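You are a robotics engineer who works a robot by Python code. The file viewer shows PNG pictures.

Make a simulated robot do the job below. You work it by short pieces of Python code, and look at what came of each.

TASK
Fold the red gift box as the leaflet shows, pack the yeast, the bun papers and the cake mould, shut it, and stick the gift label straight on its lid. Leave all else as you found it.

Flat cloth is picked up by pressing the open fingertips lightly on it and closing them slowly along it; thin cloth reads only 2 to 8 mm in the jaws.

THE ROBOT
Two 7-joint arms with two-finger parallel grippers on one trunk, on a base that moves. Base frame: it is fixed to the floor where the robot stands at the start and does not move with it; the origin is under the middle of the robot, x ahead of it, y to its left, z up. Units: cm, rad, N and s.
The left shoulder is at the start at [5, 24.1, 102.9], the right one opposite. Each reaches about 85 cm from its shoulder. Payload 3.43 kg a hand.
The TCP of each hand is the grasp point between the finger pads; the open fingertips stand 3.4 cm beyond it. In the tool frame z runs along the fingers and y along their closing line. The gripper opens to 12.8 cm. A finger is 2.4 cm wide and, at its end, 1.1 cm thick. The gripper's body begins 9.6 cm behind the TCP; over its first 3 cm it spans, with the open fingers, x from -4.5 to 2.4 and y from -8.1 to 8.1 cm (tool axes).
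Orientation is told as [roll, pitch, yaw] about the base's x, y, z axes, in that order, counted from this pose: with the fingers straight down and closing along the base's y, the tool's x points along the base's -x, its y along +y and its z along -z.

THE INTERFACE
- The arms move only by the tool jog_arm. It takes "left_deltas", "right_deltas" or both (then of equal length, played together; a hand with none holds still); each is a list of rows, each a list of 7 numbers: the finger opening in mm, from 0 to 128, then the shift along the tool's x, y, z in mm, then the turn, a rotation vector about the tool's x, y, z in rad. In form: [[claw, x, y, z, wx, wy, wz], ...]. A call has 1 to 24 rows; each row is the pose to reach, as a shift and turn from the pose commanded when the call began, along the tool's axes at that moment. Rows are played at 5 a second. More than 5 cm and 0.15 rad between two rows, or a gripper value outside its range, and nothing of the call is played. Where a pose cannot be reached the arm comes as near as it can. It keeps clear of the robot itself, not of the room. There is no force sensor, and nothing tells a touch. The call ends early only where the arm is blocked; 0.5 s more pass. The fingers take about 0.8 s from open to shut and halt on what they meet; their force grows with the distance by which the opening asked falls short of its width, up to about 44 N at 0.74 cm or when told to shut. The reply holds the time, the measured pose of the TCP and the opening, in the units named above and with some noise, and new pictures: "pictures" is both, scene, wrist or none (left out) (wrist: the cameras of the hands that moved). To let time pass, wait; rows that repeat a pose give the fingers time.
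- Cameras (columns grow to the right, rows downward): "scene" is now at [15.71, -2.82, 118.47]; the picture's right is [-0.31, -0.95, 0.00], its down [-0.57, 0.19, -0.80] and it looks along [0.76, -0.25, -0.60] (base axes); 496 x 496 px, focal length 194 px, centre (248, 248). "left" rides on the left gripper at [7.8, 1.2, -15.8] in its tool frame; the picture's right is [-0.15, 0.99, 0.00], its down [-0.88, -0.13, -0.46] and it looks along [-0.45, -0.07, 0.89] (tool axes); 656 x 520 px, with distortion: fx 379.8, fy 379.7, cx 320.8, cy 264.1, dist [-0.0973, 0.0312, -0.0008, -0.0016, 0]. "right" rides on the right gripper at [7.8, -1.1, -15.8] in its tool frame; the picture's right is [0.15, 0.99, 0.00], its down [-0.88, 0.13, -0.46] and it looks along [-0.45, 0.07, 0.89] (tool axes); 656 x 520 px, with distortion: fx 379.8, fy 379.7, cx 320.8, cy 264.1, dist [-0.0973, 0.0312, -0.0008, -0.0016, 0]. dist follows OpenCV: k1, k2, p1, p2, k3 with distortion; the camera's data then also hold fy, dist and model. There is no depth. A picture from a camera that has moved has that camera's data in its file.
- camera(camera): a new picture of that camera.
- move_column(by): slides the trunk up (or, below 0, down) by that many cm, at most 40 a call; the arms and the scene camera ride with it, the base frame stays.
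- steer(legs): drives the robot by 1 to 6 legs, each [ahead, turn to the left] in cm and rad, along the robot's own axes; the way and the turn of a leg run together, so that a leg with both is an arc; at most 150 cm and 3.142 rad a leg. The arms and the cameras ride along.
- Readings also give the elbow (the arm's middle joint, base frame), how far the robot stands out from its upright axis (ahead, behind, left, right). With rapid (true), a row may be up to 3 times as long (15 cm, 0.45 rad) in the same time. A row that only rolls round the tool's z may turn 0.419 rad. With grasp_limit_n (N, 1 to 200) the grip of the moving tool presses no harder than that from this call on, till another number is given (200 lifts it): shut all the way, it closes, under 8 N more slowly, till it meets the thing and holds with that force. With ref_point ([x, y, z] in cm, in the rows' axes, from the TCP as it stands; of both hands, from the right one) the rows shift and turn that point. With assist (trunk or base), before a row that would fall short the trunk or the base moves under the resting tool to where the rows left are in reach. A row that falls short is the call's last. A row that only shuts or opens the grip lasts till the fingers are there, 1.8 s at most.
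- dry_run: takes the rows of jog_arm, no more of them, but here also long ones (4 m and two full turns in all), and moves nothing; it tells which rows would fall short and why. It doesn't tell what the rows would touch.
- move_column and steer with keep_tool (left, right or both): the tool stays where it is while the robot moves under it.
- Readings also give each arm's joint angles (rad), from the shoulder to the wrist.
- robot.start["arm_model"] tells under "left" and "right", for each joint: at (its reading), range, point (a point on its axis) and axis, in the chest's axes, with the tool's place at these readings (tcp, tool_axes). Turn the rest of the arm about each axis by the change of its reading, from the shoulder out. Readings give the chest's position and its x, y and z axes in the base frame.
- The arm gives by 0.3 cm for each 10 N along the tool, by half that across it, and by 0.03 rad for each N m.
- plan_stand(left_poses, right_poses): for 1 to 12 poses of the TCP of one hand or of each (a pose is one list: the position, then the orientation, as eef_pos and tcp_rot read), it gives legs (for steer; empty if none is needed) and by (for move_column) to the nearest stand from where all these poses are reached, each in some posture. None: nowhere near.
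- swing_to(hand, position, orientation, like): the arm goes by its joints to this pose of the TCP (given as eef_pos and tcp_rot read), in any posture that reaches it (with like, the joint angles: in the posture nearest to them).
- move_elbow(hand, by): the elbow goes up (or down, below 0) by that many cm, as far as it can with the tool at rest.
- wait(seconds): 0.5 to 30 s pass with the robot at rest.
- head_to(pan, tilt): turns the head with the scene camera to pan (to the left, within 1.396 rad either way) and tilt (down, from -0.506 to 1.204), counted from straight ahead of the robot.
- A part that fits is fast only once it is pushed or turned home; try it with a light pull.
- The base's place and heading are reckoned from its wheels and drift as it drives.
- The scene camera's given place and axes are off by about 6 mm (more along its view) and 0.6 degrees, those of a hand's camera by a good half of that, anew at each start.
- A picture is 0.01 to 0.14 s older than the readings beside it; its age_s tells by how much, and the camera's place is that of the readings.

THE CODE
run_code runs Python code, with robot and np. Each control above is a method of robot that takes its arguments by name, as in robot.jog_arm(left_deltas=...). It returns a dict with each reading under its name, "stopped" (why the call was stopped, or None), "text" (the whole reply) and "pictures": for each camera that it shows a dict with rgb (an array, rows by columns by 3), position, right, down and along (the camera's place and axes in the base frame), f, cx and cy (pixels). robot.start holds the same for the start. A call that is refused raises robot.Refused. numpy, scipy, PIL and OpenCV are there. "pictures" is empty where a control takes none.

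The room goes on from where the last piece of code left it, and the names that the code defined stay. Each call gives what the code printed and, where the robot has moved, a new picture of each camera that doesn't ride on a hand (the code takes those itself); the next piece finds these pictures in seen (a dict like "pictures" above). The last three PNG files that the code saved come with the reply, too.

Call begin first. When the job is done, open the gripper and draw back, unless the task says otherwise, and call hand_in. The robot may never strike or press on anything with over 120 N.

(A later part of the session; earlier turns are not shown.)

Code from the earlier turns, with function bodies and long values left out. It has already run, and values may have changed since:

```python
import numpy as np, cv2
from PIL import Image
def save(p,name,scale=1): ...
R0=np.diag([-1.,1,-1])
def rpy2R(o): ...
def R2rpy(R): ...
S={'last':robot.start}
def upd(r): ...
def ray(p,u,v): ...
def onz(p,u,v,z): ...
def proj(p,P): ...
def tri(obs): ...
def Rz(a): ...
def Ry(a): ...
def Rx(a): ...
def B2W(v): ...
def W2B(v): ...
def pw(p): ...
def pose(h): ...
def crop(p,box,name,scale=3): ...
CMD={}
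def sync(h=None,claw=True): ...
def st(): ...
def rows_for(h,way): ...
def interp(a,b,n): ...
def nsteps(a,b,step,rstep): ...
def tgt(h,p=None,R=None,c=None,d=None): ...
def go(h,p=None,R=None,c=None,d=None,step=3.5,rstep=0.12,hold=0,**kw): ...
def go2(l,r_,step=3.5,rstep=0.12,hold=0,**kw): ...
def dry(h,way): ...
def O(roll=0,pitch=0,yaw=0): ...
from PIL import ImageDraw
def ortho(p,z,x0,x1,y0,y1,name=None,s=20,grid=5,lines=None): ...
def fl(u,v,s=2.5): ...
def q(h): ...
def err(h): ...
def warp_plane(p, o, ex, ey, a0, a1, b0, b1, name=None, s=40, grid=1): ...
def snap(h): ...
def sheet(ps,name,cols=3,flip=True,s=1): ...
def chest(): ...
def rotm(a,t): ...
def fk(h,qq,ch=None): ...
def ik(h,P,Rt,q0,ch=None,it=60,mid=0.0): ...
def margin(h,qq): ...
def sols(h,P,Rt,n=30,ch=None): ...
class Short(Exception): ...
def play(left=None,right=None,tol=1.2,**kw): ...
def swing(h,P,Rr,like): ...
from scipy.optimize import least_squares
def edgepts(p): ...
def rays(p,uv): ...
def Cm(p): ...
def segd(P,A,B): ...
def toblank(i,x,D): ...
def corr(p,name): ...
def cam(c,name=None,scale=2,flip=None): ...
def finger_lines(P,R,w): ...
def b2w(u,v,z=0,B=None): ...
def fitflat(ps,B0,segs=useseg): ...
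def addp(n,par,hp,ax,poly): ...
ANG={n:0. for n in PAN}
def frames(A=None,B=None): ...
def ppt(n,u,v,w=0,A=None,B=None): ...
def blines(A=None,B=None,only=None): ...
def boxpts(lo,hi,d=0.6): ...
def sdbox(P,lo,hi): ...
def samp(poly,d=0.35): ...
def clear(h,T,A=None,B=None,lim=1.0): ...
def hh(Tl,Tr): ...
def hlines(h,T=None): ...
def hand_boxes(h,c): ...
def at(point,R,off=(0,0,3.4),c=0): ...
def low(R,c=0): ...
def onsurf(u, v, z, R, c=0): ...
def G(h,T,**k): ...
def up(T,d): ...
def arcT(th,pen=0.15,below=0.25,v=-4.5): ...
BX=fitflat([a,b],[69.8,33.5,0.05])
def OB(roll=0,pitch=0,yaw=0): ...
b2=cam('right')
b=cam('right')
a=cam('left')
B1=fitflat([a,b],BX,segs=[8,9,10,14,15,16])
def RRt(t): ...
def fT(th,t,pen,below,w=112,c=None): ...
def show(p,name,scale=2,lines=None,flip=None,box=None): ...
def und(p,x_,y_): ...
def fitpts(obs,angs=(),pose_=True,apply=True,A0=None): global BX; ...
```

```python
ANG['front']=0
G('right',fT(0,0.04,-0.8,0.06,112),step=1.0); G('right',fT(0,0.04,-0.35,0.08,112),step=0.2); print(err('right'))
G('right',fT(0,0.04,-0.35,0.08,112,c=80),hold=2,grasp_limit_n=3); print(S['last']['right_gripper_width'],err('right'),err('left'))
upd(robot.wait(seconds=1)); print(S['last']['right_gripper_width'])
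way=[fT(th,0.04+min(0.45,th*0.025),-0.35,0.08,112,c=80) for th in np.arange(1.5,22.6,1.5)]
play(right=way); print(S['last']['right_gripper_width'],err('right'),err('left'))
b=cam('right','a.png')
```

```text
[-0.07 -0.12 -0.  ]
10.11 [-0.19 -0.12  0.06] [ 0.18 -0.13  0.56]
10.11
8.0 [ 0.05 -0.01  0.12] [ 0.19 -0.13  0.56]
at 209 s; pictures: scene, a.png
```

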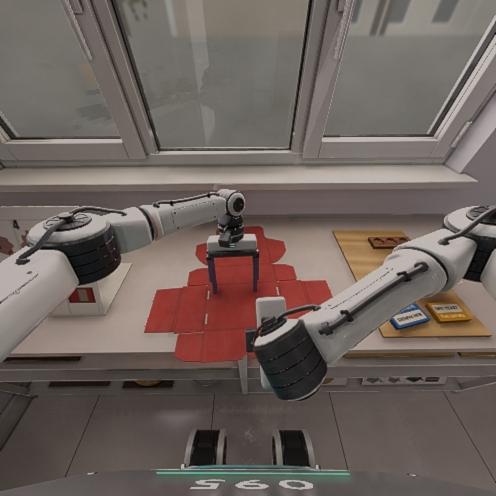

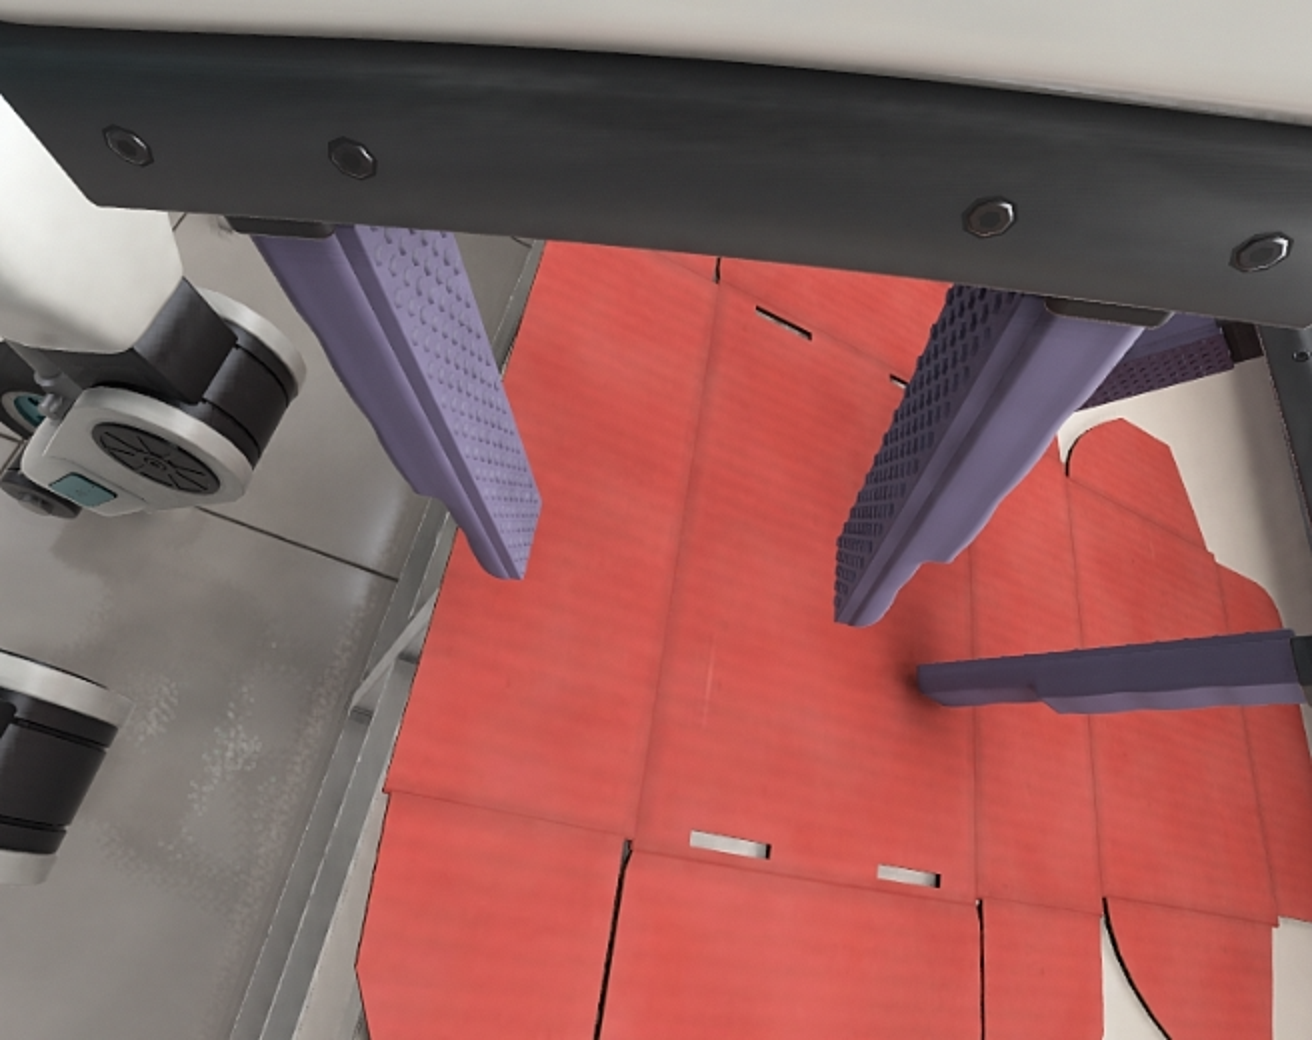

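```python
go('right',c=80,grasp_limit_n=200)
def cT(u,z,t,w=80,v=-4): return at(b2w(u,v,z),RRt(t),(0,w/20,3.4),w)
def polar(r,ph,t,w=80): return cT(-7.1-r*np.cos(np.radians(ph)),0.1+r*np.sin(np.radians(ph)),t,w)
way=[cT(-15.6,2,0.5),cT(-15.6,-2.4,0.5),cT(-13.65,-2.4,0.5),cT(-13.65,0.7,0.5)]
print(dry('right',way),[clear('right',w_) for w_ in way])
for w_ in way: G('right',w_,step=0.7)
print(err('right'))
play(right=[polar(6.3,ph,0.5) for ph in np.arange(10,41,4)]); print(err('right'),err('left'))
b=cam('right','a.png')
```

```text
every row is in reach [{}, {'table': ('f+', -2.93)}, {'front': ('f+', 0.18), 'table': ('f+', -2.93)}, {'front': ('f+', 0.01), 'table': ('f+', 0.17)}]
[-0.01 -0.27 -0.03]
[-0.46 -0.36  0.06] [ 0.39 -0.07  0.7 ]
at 216 s; pictures: scene, a.png
```

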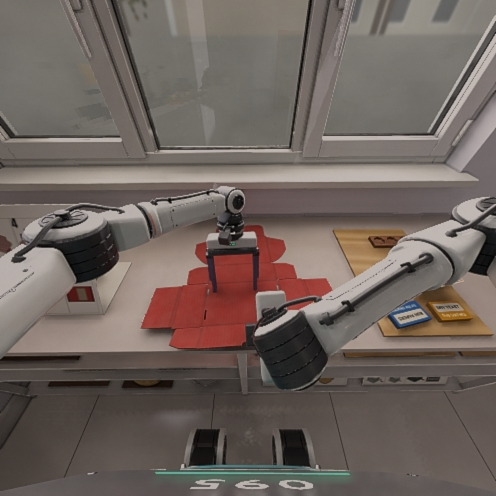

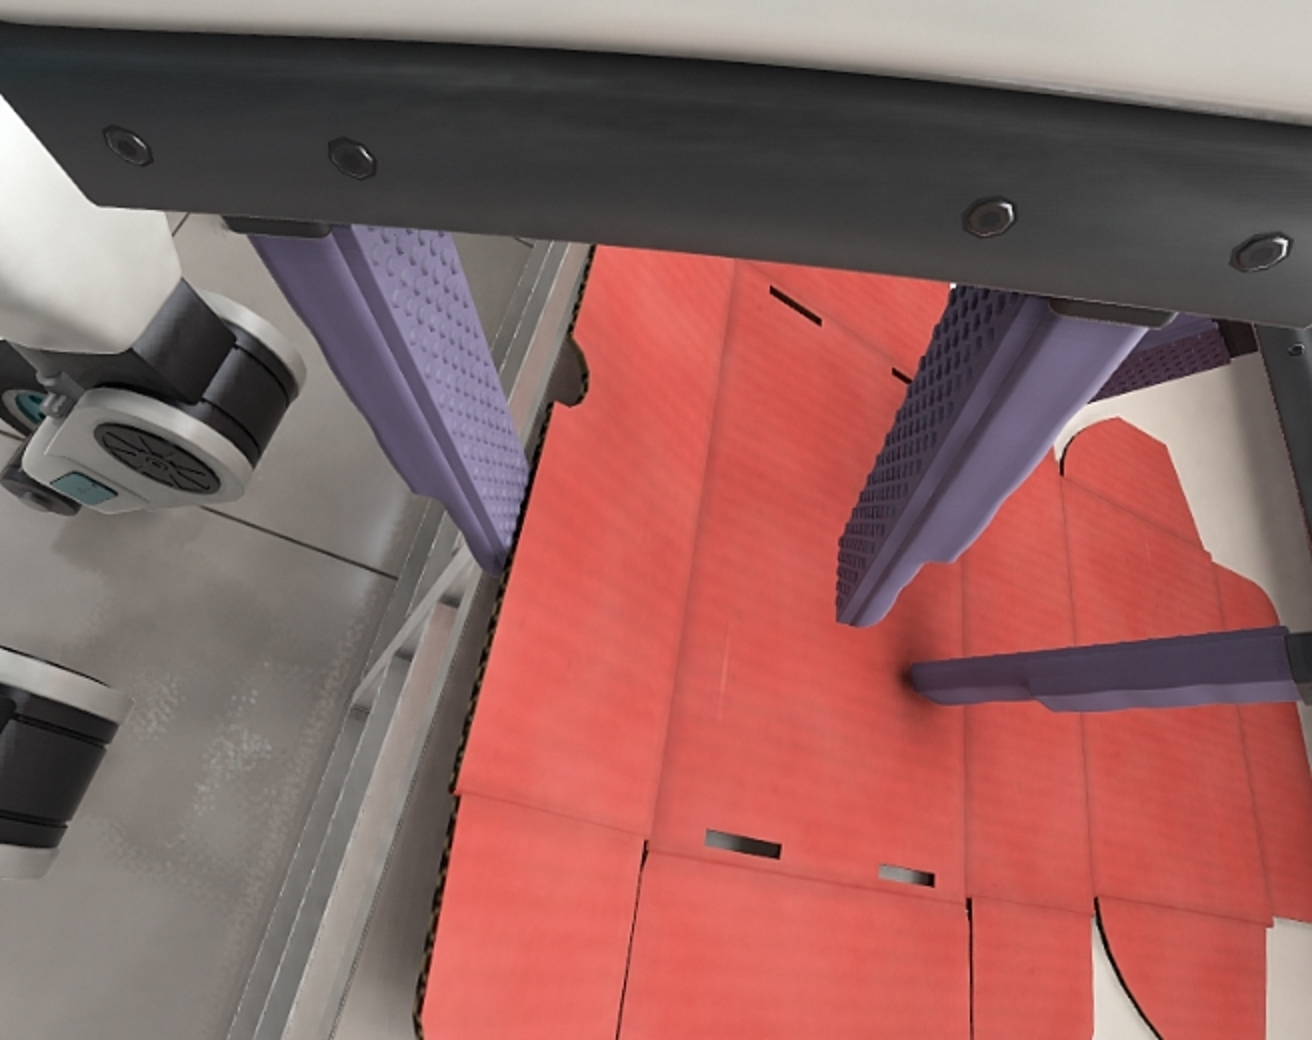

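```python
ps=cam('scene'); show(ps,'b.png',4,box=(120,210,370,380))
play(right=[polar(6.3+ (40-ph)*0.03,ph,0.5) for ph in np.arange(36,9,-4)]); print(err('right'),err('left'))
G('right',cT(-16.5,0.3,0.5),step=0.7)
G('right',cT(-16.5,6,0.2),step=2)
print(err('left'))
b=cam('right','a.png')
```

```text
[-0.03 -0.22 -0.02] [ 0.29 -0.11  0.51]
[ 0.27 -0.1   0.47]
at 220 s; pictures: scene, b.png, a.png
```

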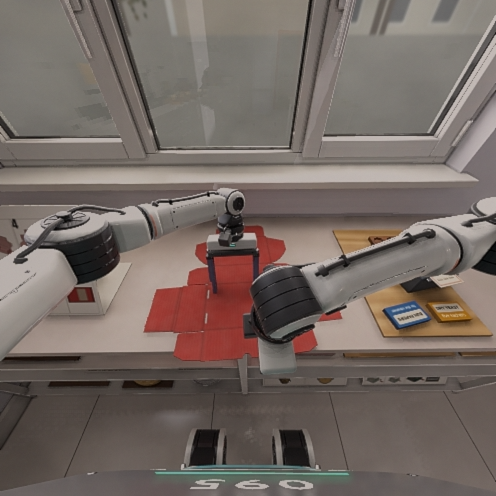

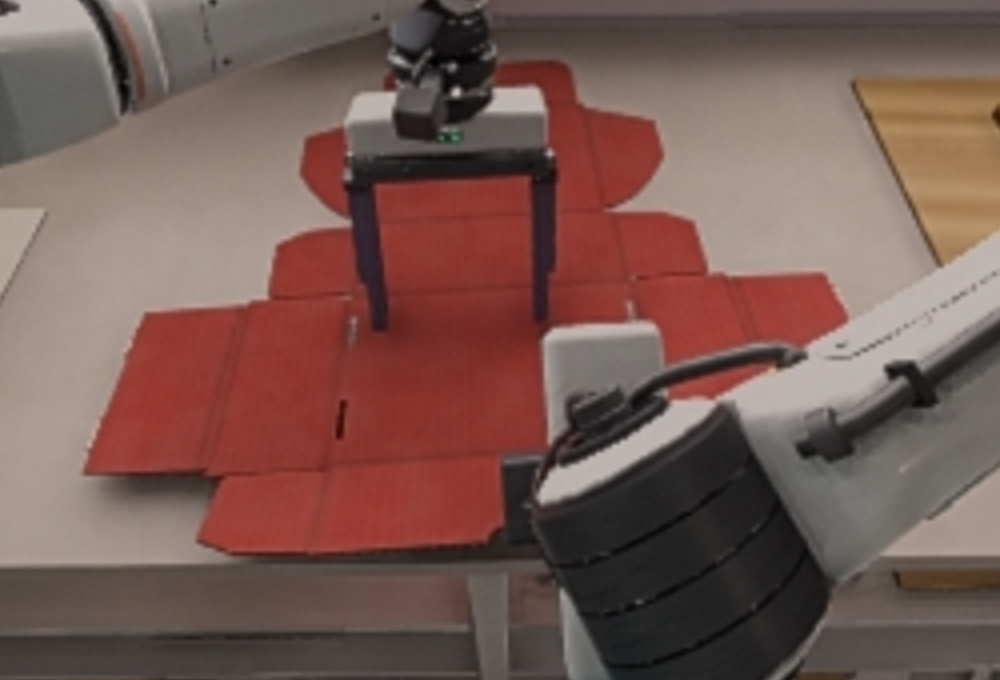

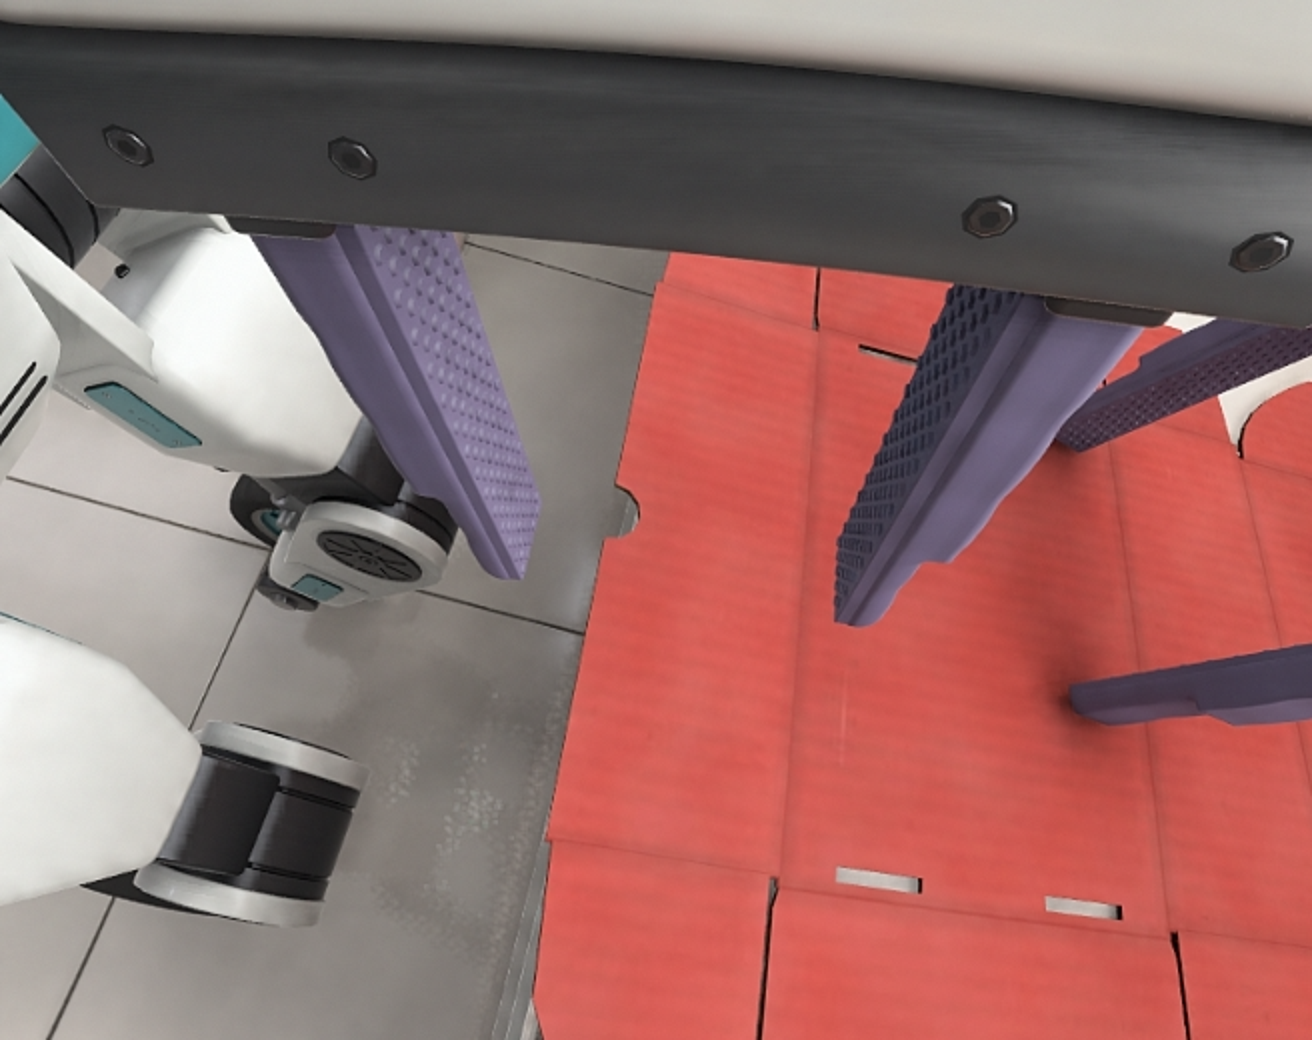

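```python
fitpts([(b,'base',-3.75,-10.68,878,880),(b,'base',3.75,-10.68,1083,908),(b,'front',-14.7,11.05,657,283),(b,'front',-14.7,-11.05,547,838)],['front'])
P,R,c=CMD['left']
go('left',P+[-2.5,0,0.1],Rz(-0.06)@R,step=0.25,rstep=0.01); print(err('left'))
b=cam('right','a.png')
```

```text
B [70.397, 33.2, 0.062] {'front': np.float64(5.3)} res [0.06 0.11 0.03 0.04]
[ 0.21 -0.09  0.42]
at 223 s; pictures: scene, a.png
```

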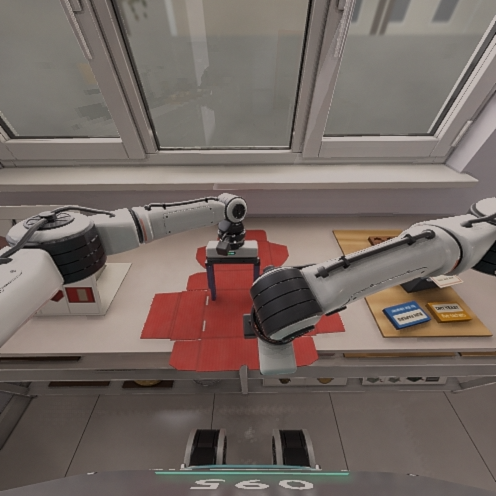

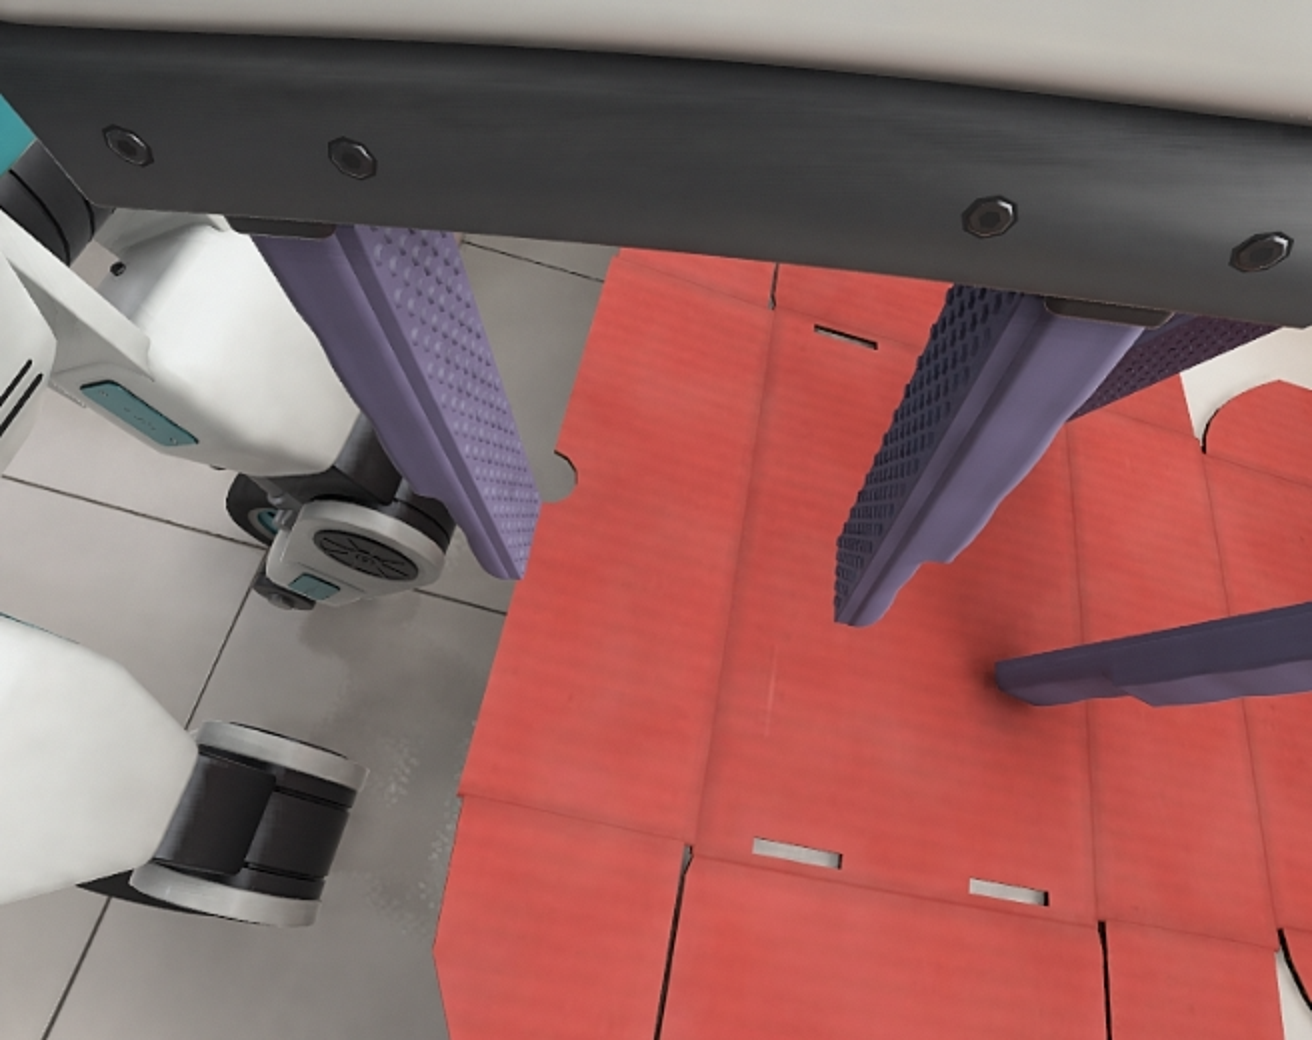

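```python
fitpts([(b,'base',-3.75,-10.68,797,853),(b,'base',3.75,-10.68,1008,892),(b,'base',-3.75,10.68,846,336),(b,'front',-14.7,11.05,614,261),(b,'front',-14.7,-11.05,459,794)],['front'])
go('left',d=(0,0,1.2),step=0.6)
RL=OB(0,0.35,0); TL=onsurf(-1.0,2.5,0.2,RL,110)
def cT(u,z,t,v=-4): return at(b2w(u,v,z),RRt(t),(0,-1.1,3.4),0)
def polar(r,ph,t): return cT(-7.1-r*np.cos(np.radians(ph)),0.1+r*np.sin(np.radians(ph)),t)
for t in (0.5,0.35):
    way=[cT(-16,4,t),cT(-16,-2.8,t),cT(-13,-2.8,t),cT(-13,0.7,t),polar(5.8,45,t),polar(5.8,90,t),polar(5.8,130,t)]
    print(t,dry('right',way),[hh(TL,w_) for w_ in way])
```

```text
B [67.879, 33.372, 0.027] {'front': np.float64(3.3)} res [0.08 0.09 0.22 0.07 0.04]
0.5 right hand would fall short: row 1, 2, 3, 4 (row 1: the arm would meet the robot's body; short by 3.5 cm and 0.122 rad; another posture of the arm reaches the last pose; with assist the robot looks for a place from which the rows are in reach) [(13.01, 'cam', 'body'), (14.39, 'f-', 'f-'), (11.53, 'f-', 'f-'), (10.88, 'f-', 'f-'), (8.36, 'cam', 'body'), (3.97, 'cam', 'body'), (1.43, 'cam', 'body')]
0.35 right hand would fall short: row 1, 2 (row 1: the arm would meet the robot's body; short by 1.5 cm and 0.035 rad; another posture of the arm reaches the last pose; with assist the robot looks for a place from which the rows are in reach) [(10.95, 'cam', 'body'), (13.29, 'cam', 'body'), (10.63, 'cam', 'body'), (9.24, 'cam', 'body'), (6.37, 'cam', 'body'), (2.04, 'cam', 'body'), (0.8, 'cam', 'body')]
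at 224 s; pictures: scene
```

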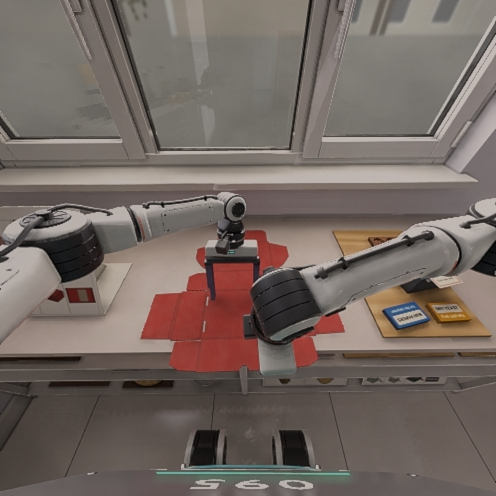

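```python
go2(tgt('left',(68,47,90),O(),c=128),tgt('right',(66,20,90),O(0,0,0.3),c=128))
r=upd(robot.steer(legs=[[-8,0.0]])); sync(); print(r['stopped'],r['robot x, y, heading'])
go2(tgt('left',(64,47,92),O()),tgt('right',(64,20,92),O()))
a=snap('left');b=cam('right');BX=fitflat([a,b],BX,segs=[8,9,10,14,15,16,21,22])
show(a,'a.png',2,blines())
TL=onsurf(-1.0,2.5,0.2,OB(0,0.35,0),110)
for t in (0.75,0.6):
    way=[cT(-16,4,t),cT(-16,-2.8,t),cT(-12.5,-2.8,t),cT(-12.5,0.7,t),polar(5.5,45,t),polar(5.5,90,t),polar(5.5,130,t)]
    print(t,dry('right',way),[hh(TL,w_) for w_ in way])
print(dry('left',[TL]))
```

```text
None [28.92, 22.63, -0.392]
fit [67.6 33.4] 0.0282 rms 0.067 877
0.75 right hand would fall short: row 1, 2 (row 1: the arm would meet the robot's body; short by 2.0 cm and 0.157 rad; another posture of the arm reaches the last pose; with assist the robot looks for a place from which the rows are in reach) [(14.19, 'f-', 'f-'), (14.39, 'f-', 'f-'), (11.05, 'f-', 'f-'), (10.38, 'f-', 'f-'), (9.35, 'f-', 'f-'), (6.24, 'f-', 'f-'), (2.48, 'f-', 'f-')]
0.6 every row is in reach [(14.19, 'f-', 'f-'), (14.39, 'f-', 'f-'), (11.05, 'f-', 'f-'), (10.38, 'f-', 'f-'), (9.35, 'f-', 'f-'), (5.44, 'cam', 'body'), (2.48, 'f-', 'f-')]
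every row is in reach
at 231 s; pictures: scene, a.png
```

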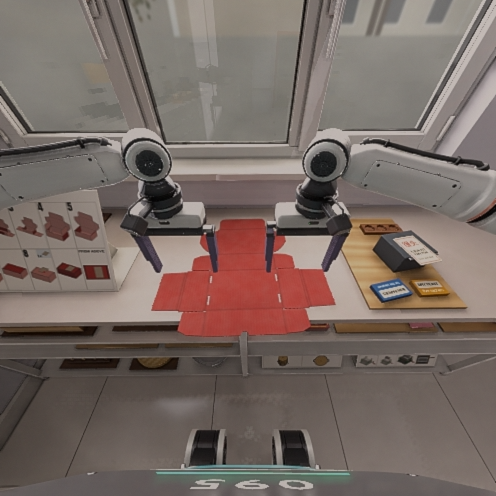

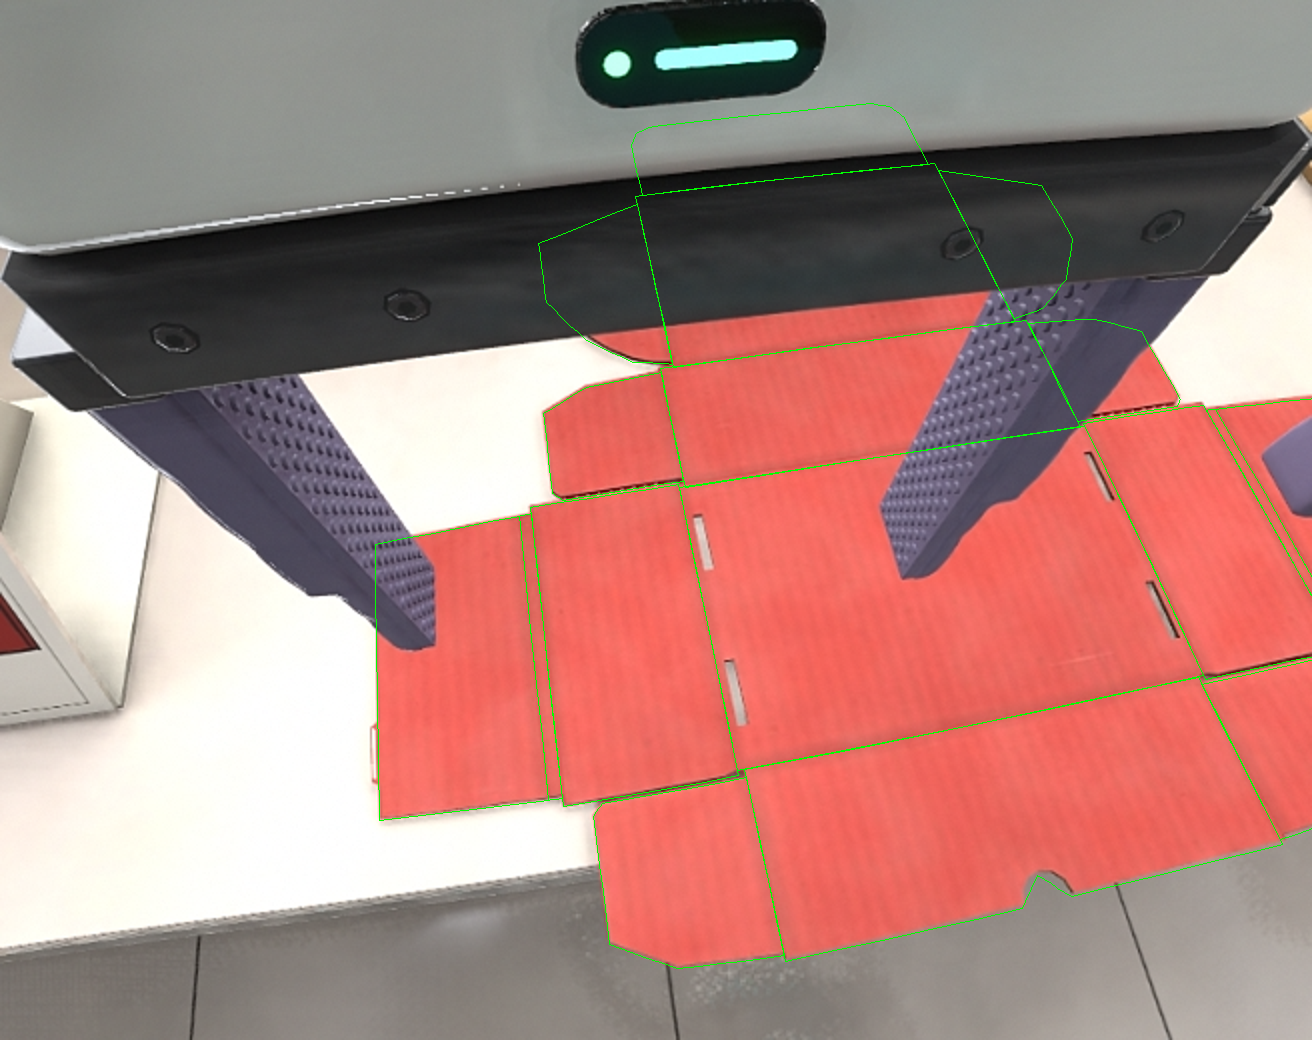

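```python
def wedgeF(th,t=0.6,s=2.5,v=-4,out=0):
    a_=np.radians(th); lim=90-np.degrees(t)
    if th<=lim: return at(b2w(-7.1-(7.6+out)*np.cos(a_),v,0.0+7.6*np.sin(a_)),RRt(t),(0,-1.1,3.4-s),0)
    r=7.6-s; return at(b2w(-7.1-r*np.cos(a_)-0.1*np.sin(a_),v,0.1+r*np.sin(a_)),RRt(t),(0,-1.1,3.4),0)
T0=wedgeF(-3,out=0.1); ax=T0[1][:,2]
Tpre=up(T0,-4.0*ax+[-0.6,0,0])
print(clear('right',Tpre),clear('right',T0))
go2(up(TL,5),up(Tpre,6))
go2(up(TL,0.5),Tpre,step=2)
go2(up(TL,-0.4),up(T0,(-0.4,0,0)),step=0.7)
print(err('left'),err('right'))
play(right=[wedgeF(th) for th in np.arange(-3,46,4)]); print(err('left'),err('right'))
b=cam('right');a=cam('left');sheet([a,b],'a.png',2)
```

```text
{'table': ('f+', -0.4)} {'front': ('f-', 0.51), 'table': ('f+', -3.7)}
[-0.01 -0.08  0.45] [ 0.1   0.13 -0.09]
[ 0.03 -0.22  0.38] [-0.16 -0.01 -0.09]
at 240 s; pictures: scene, a.png
```

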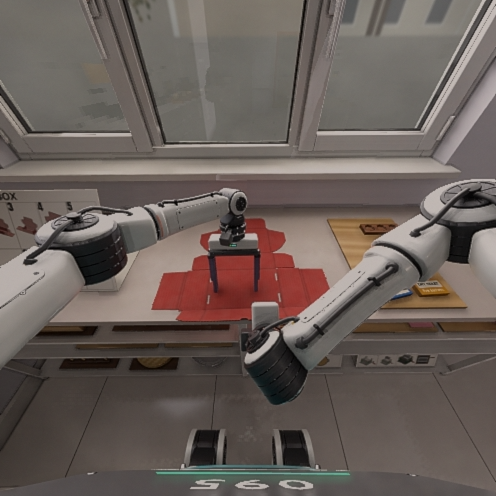

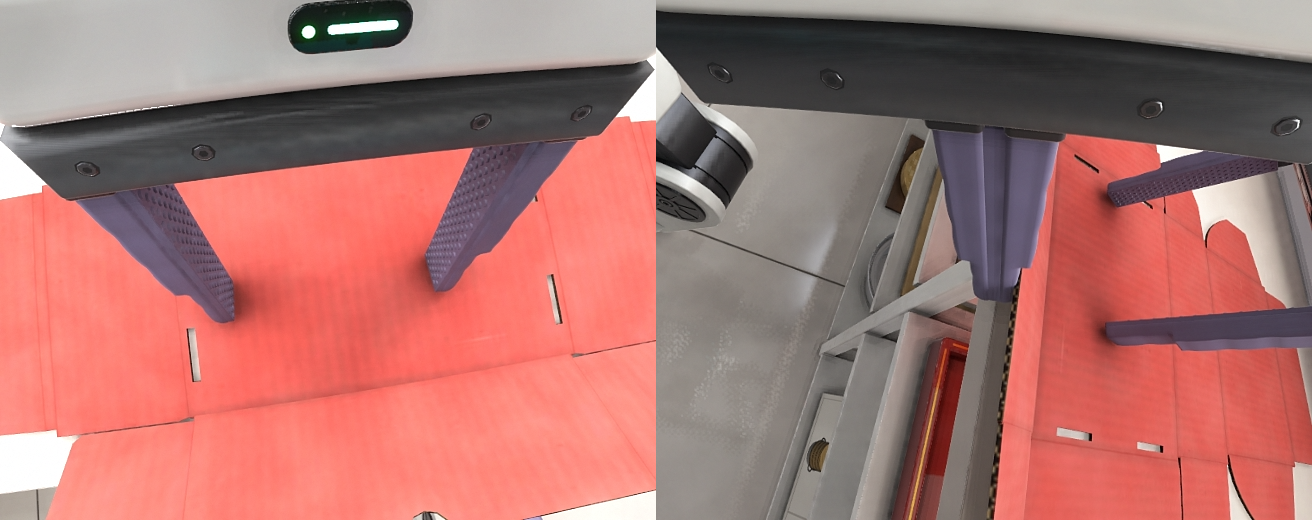

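```python
play(right=[wedgeF(th) for th in np.arange(50,101,5)]); print(err('left'),err('right'))
b0=cam('right')
play(right=[wedgeF(th) for th in np.arange(95,54,-8)]+[up(wedgeF(55),(-1.5,0,0)),up(wedgeF(55),(-3,0,0.5))])
b=cam('right','a.png');a=cam('left','b.png'); show(b0,'c.png',1.5)
```

```text
[ 0.07 -0.22  0.38] [-0.08  0.15  0.15]
at 245 s; pictures: scene, a.png, b.png, c.png
```

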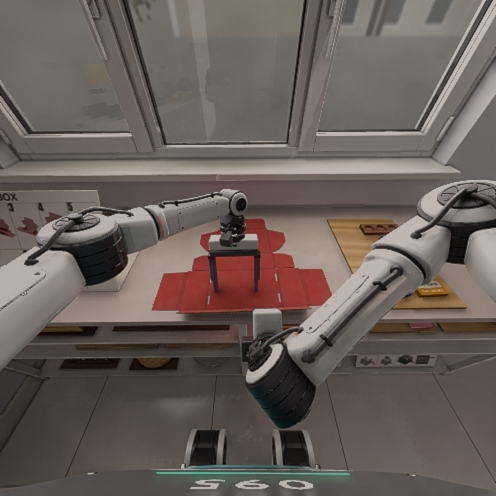

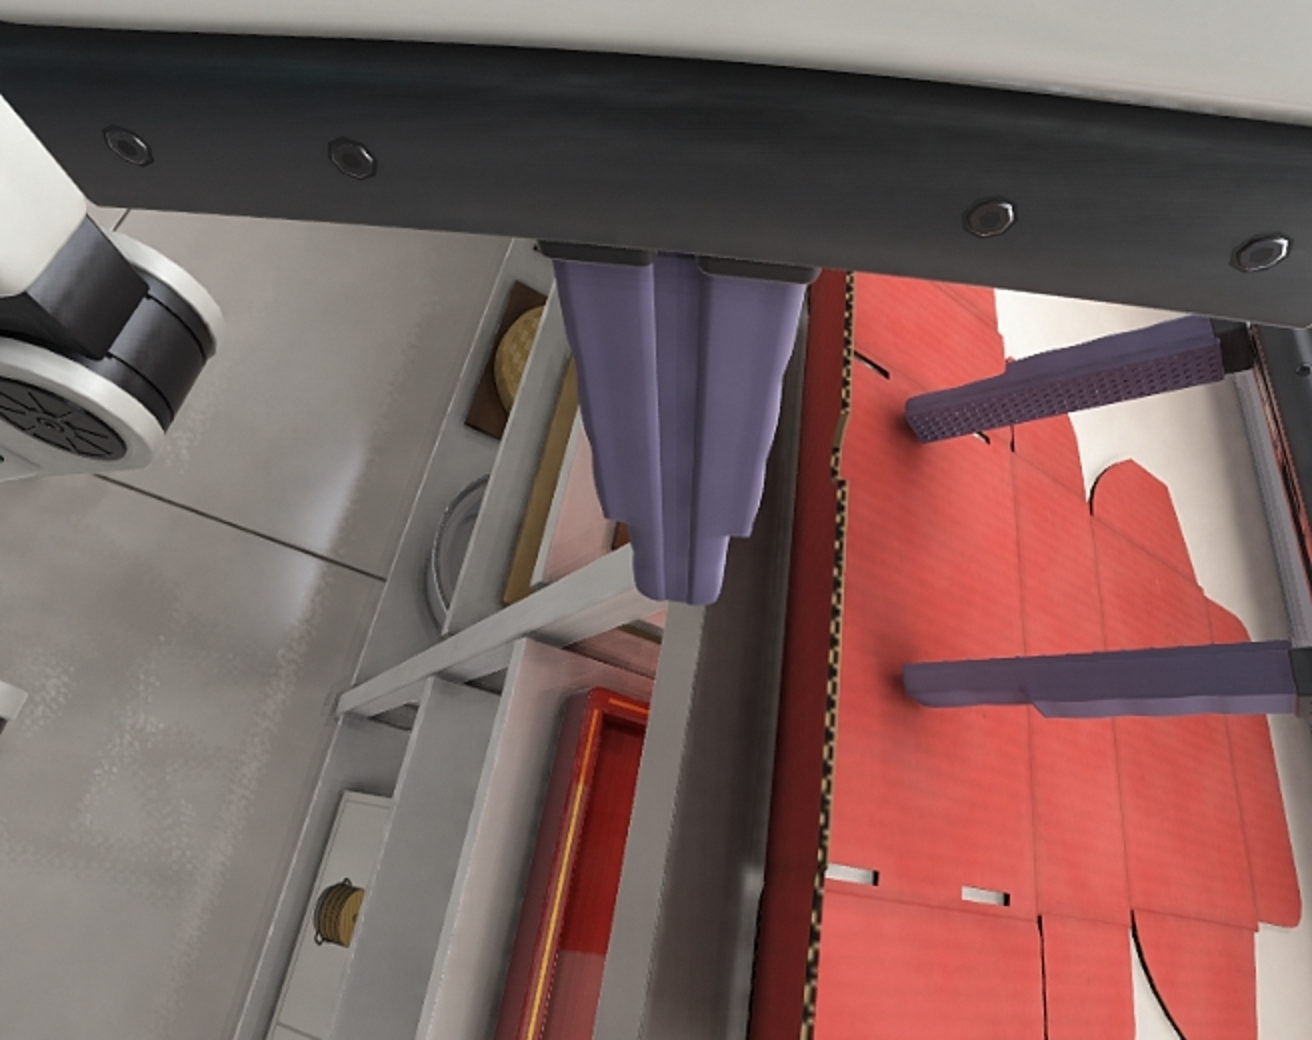

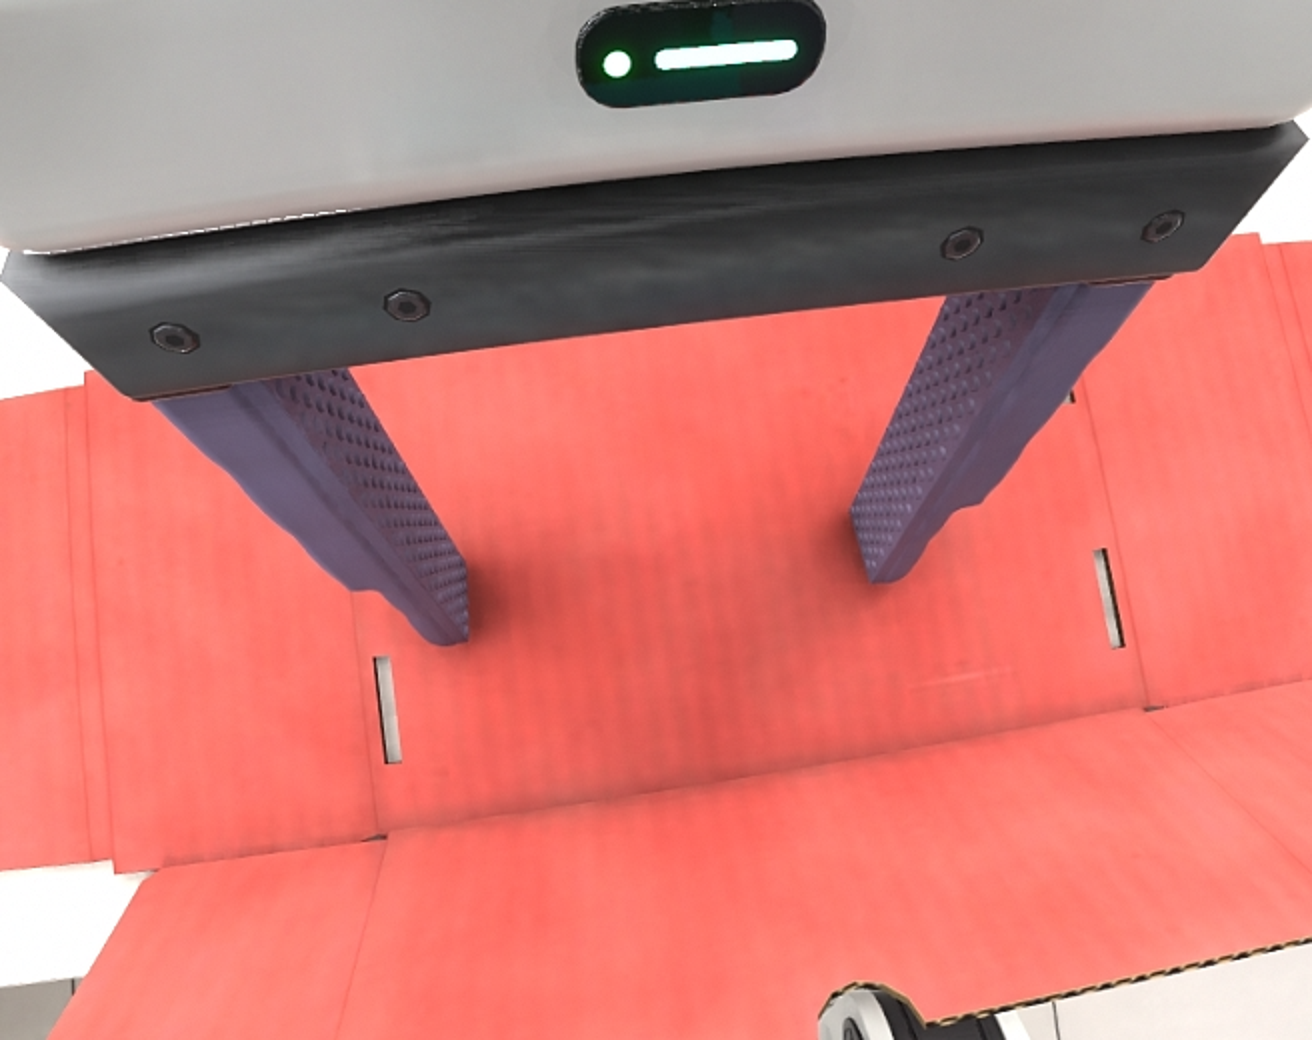

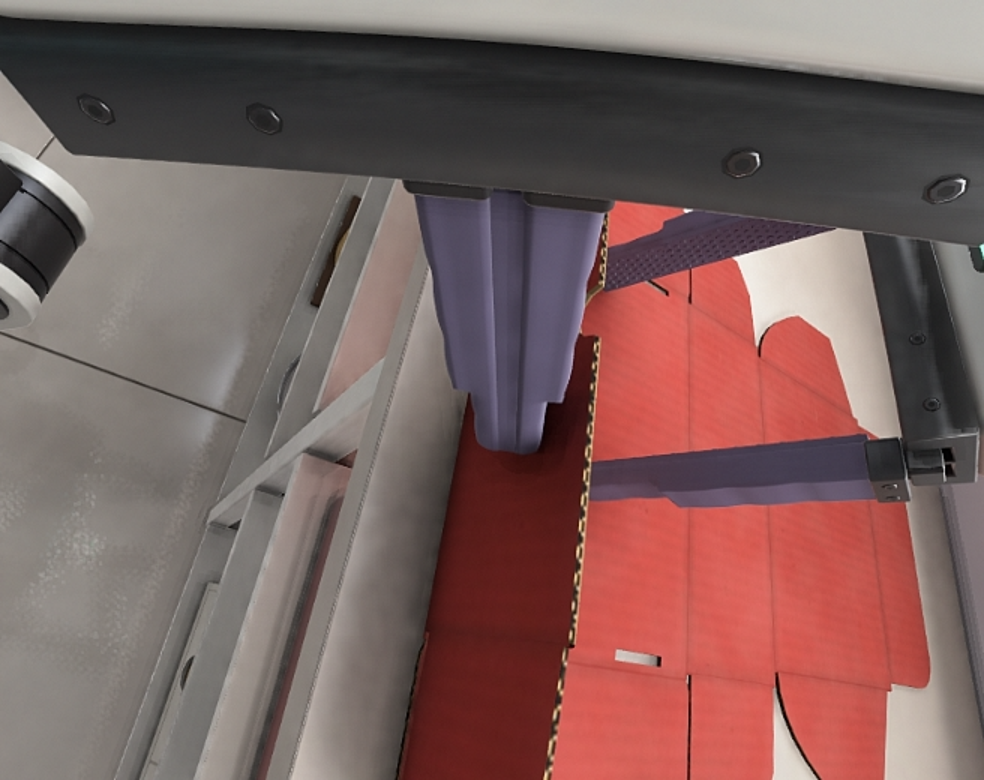

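```python
fitpts([(a,'base',-3.75,10.68,387,710),(a,'base',-3.75,-10.68,1109,597),(b,'base',3.75,-10.68,985,895),(a,'front',-14.7,-1.1,927,1024),(b,'front',-14.7,-1.1,842,481),(b,'front',-14.7,-11.05,817,902)],['front'])
fitpts([(b0,'front',-14.7,-1.1,598,337),(b0,'front',-14.7,-11.05,574,646)],['front'],pose_=False,apply=False)
```

```text
B [67.964, 33.215, 0.043] {'front': np.float64(57.9)} res [0.21 0.19 0.11 0.25 0.14 0.6 ]
B [67.964, 33.215, 0.043] {'front': np.float64(92.6)} res [0.12 0.32]
at 245 s; pictures: none, as the robot has not moved
```

```python
print(hh(CMD['left'],wedgeF(135,t=0.7)),clear('left',CMD['left'],{'front':137}))
G('right',wedgeF(54,t=0.6),step=1)
play(right=[wedgeF(th,t=0.6+max(0,th-90)*0.003) for th in np.arange(60,136,5)]); print(err('left'),err('right'))
b0=cam('right')
play(right=[wedgeF(th,t=0.6+max(0,th-90)*0.003) for th in np.arange(127,70,-8)]+[up(wedgeF(70),(-1.5,0,0)),up(wedgeF(70),(-3,0,0.5))])
b=cam('right','a.png');a=cam('left','b.png'); show(b0,'c.png',1.5)
```

```text
(2.02, 'f-', 'f-') {'base': ('f-', -0.32), 'front': ('F-', 0.55), 'table': ('f+', -0.2)}
[ 0.19 -0.12  0.44] [0.   0.06 0.17]
at 252 s; pictures: scene, a.png, b.png, c.png
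```

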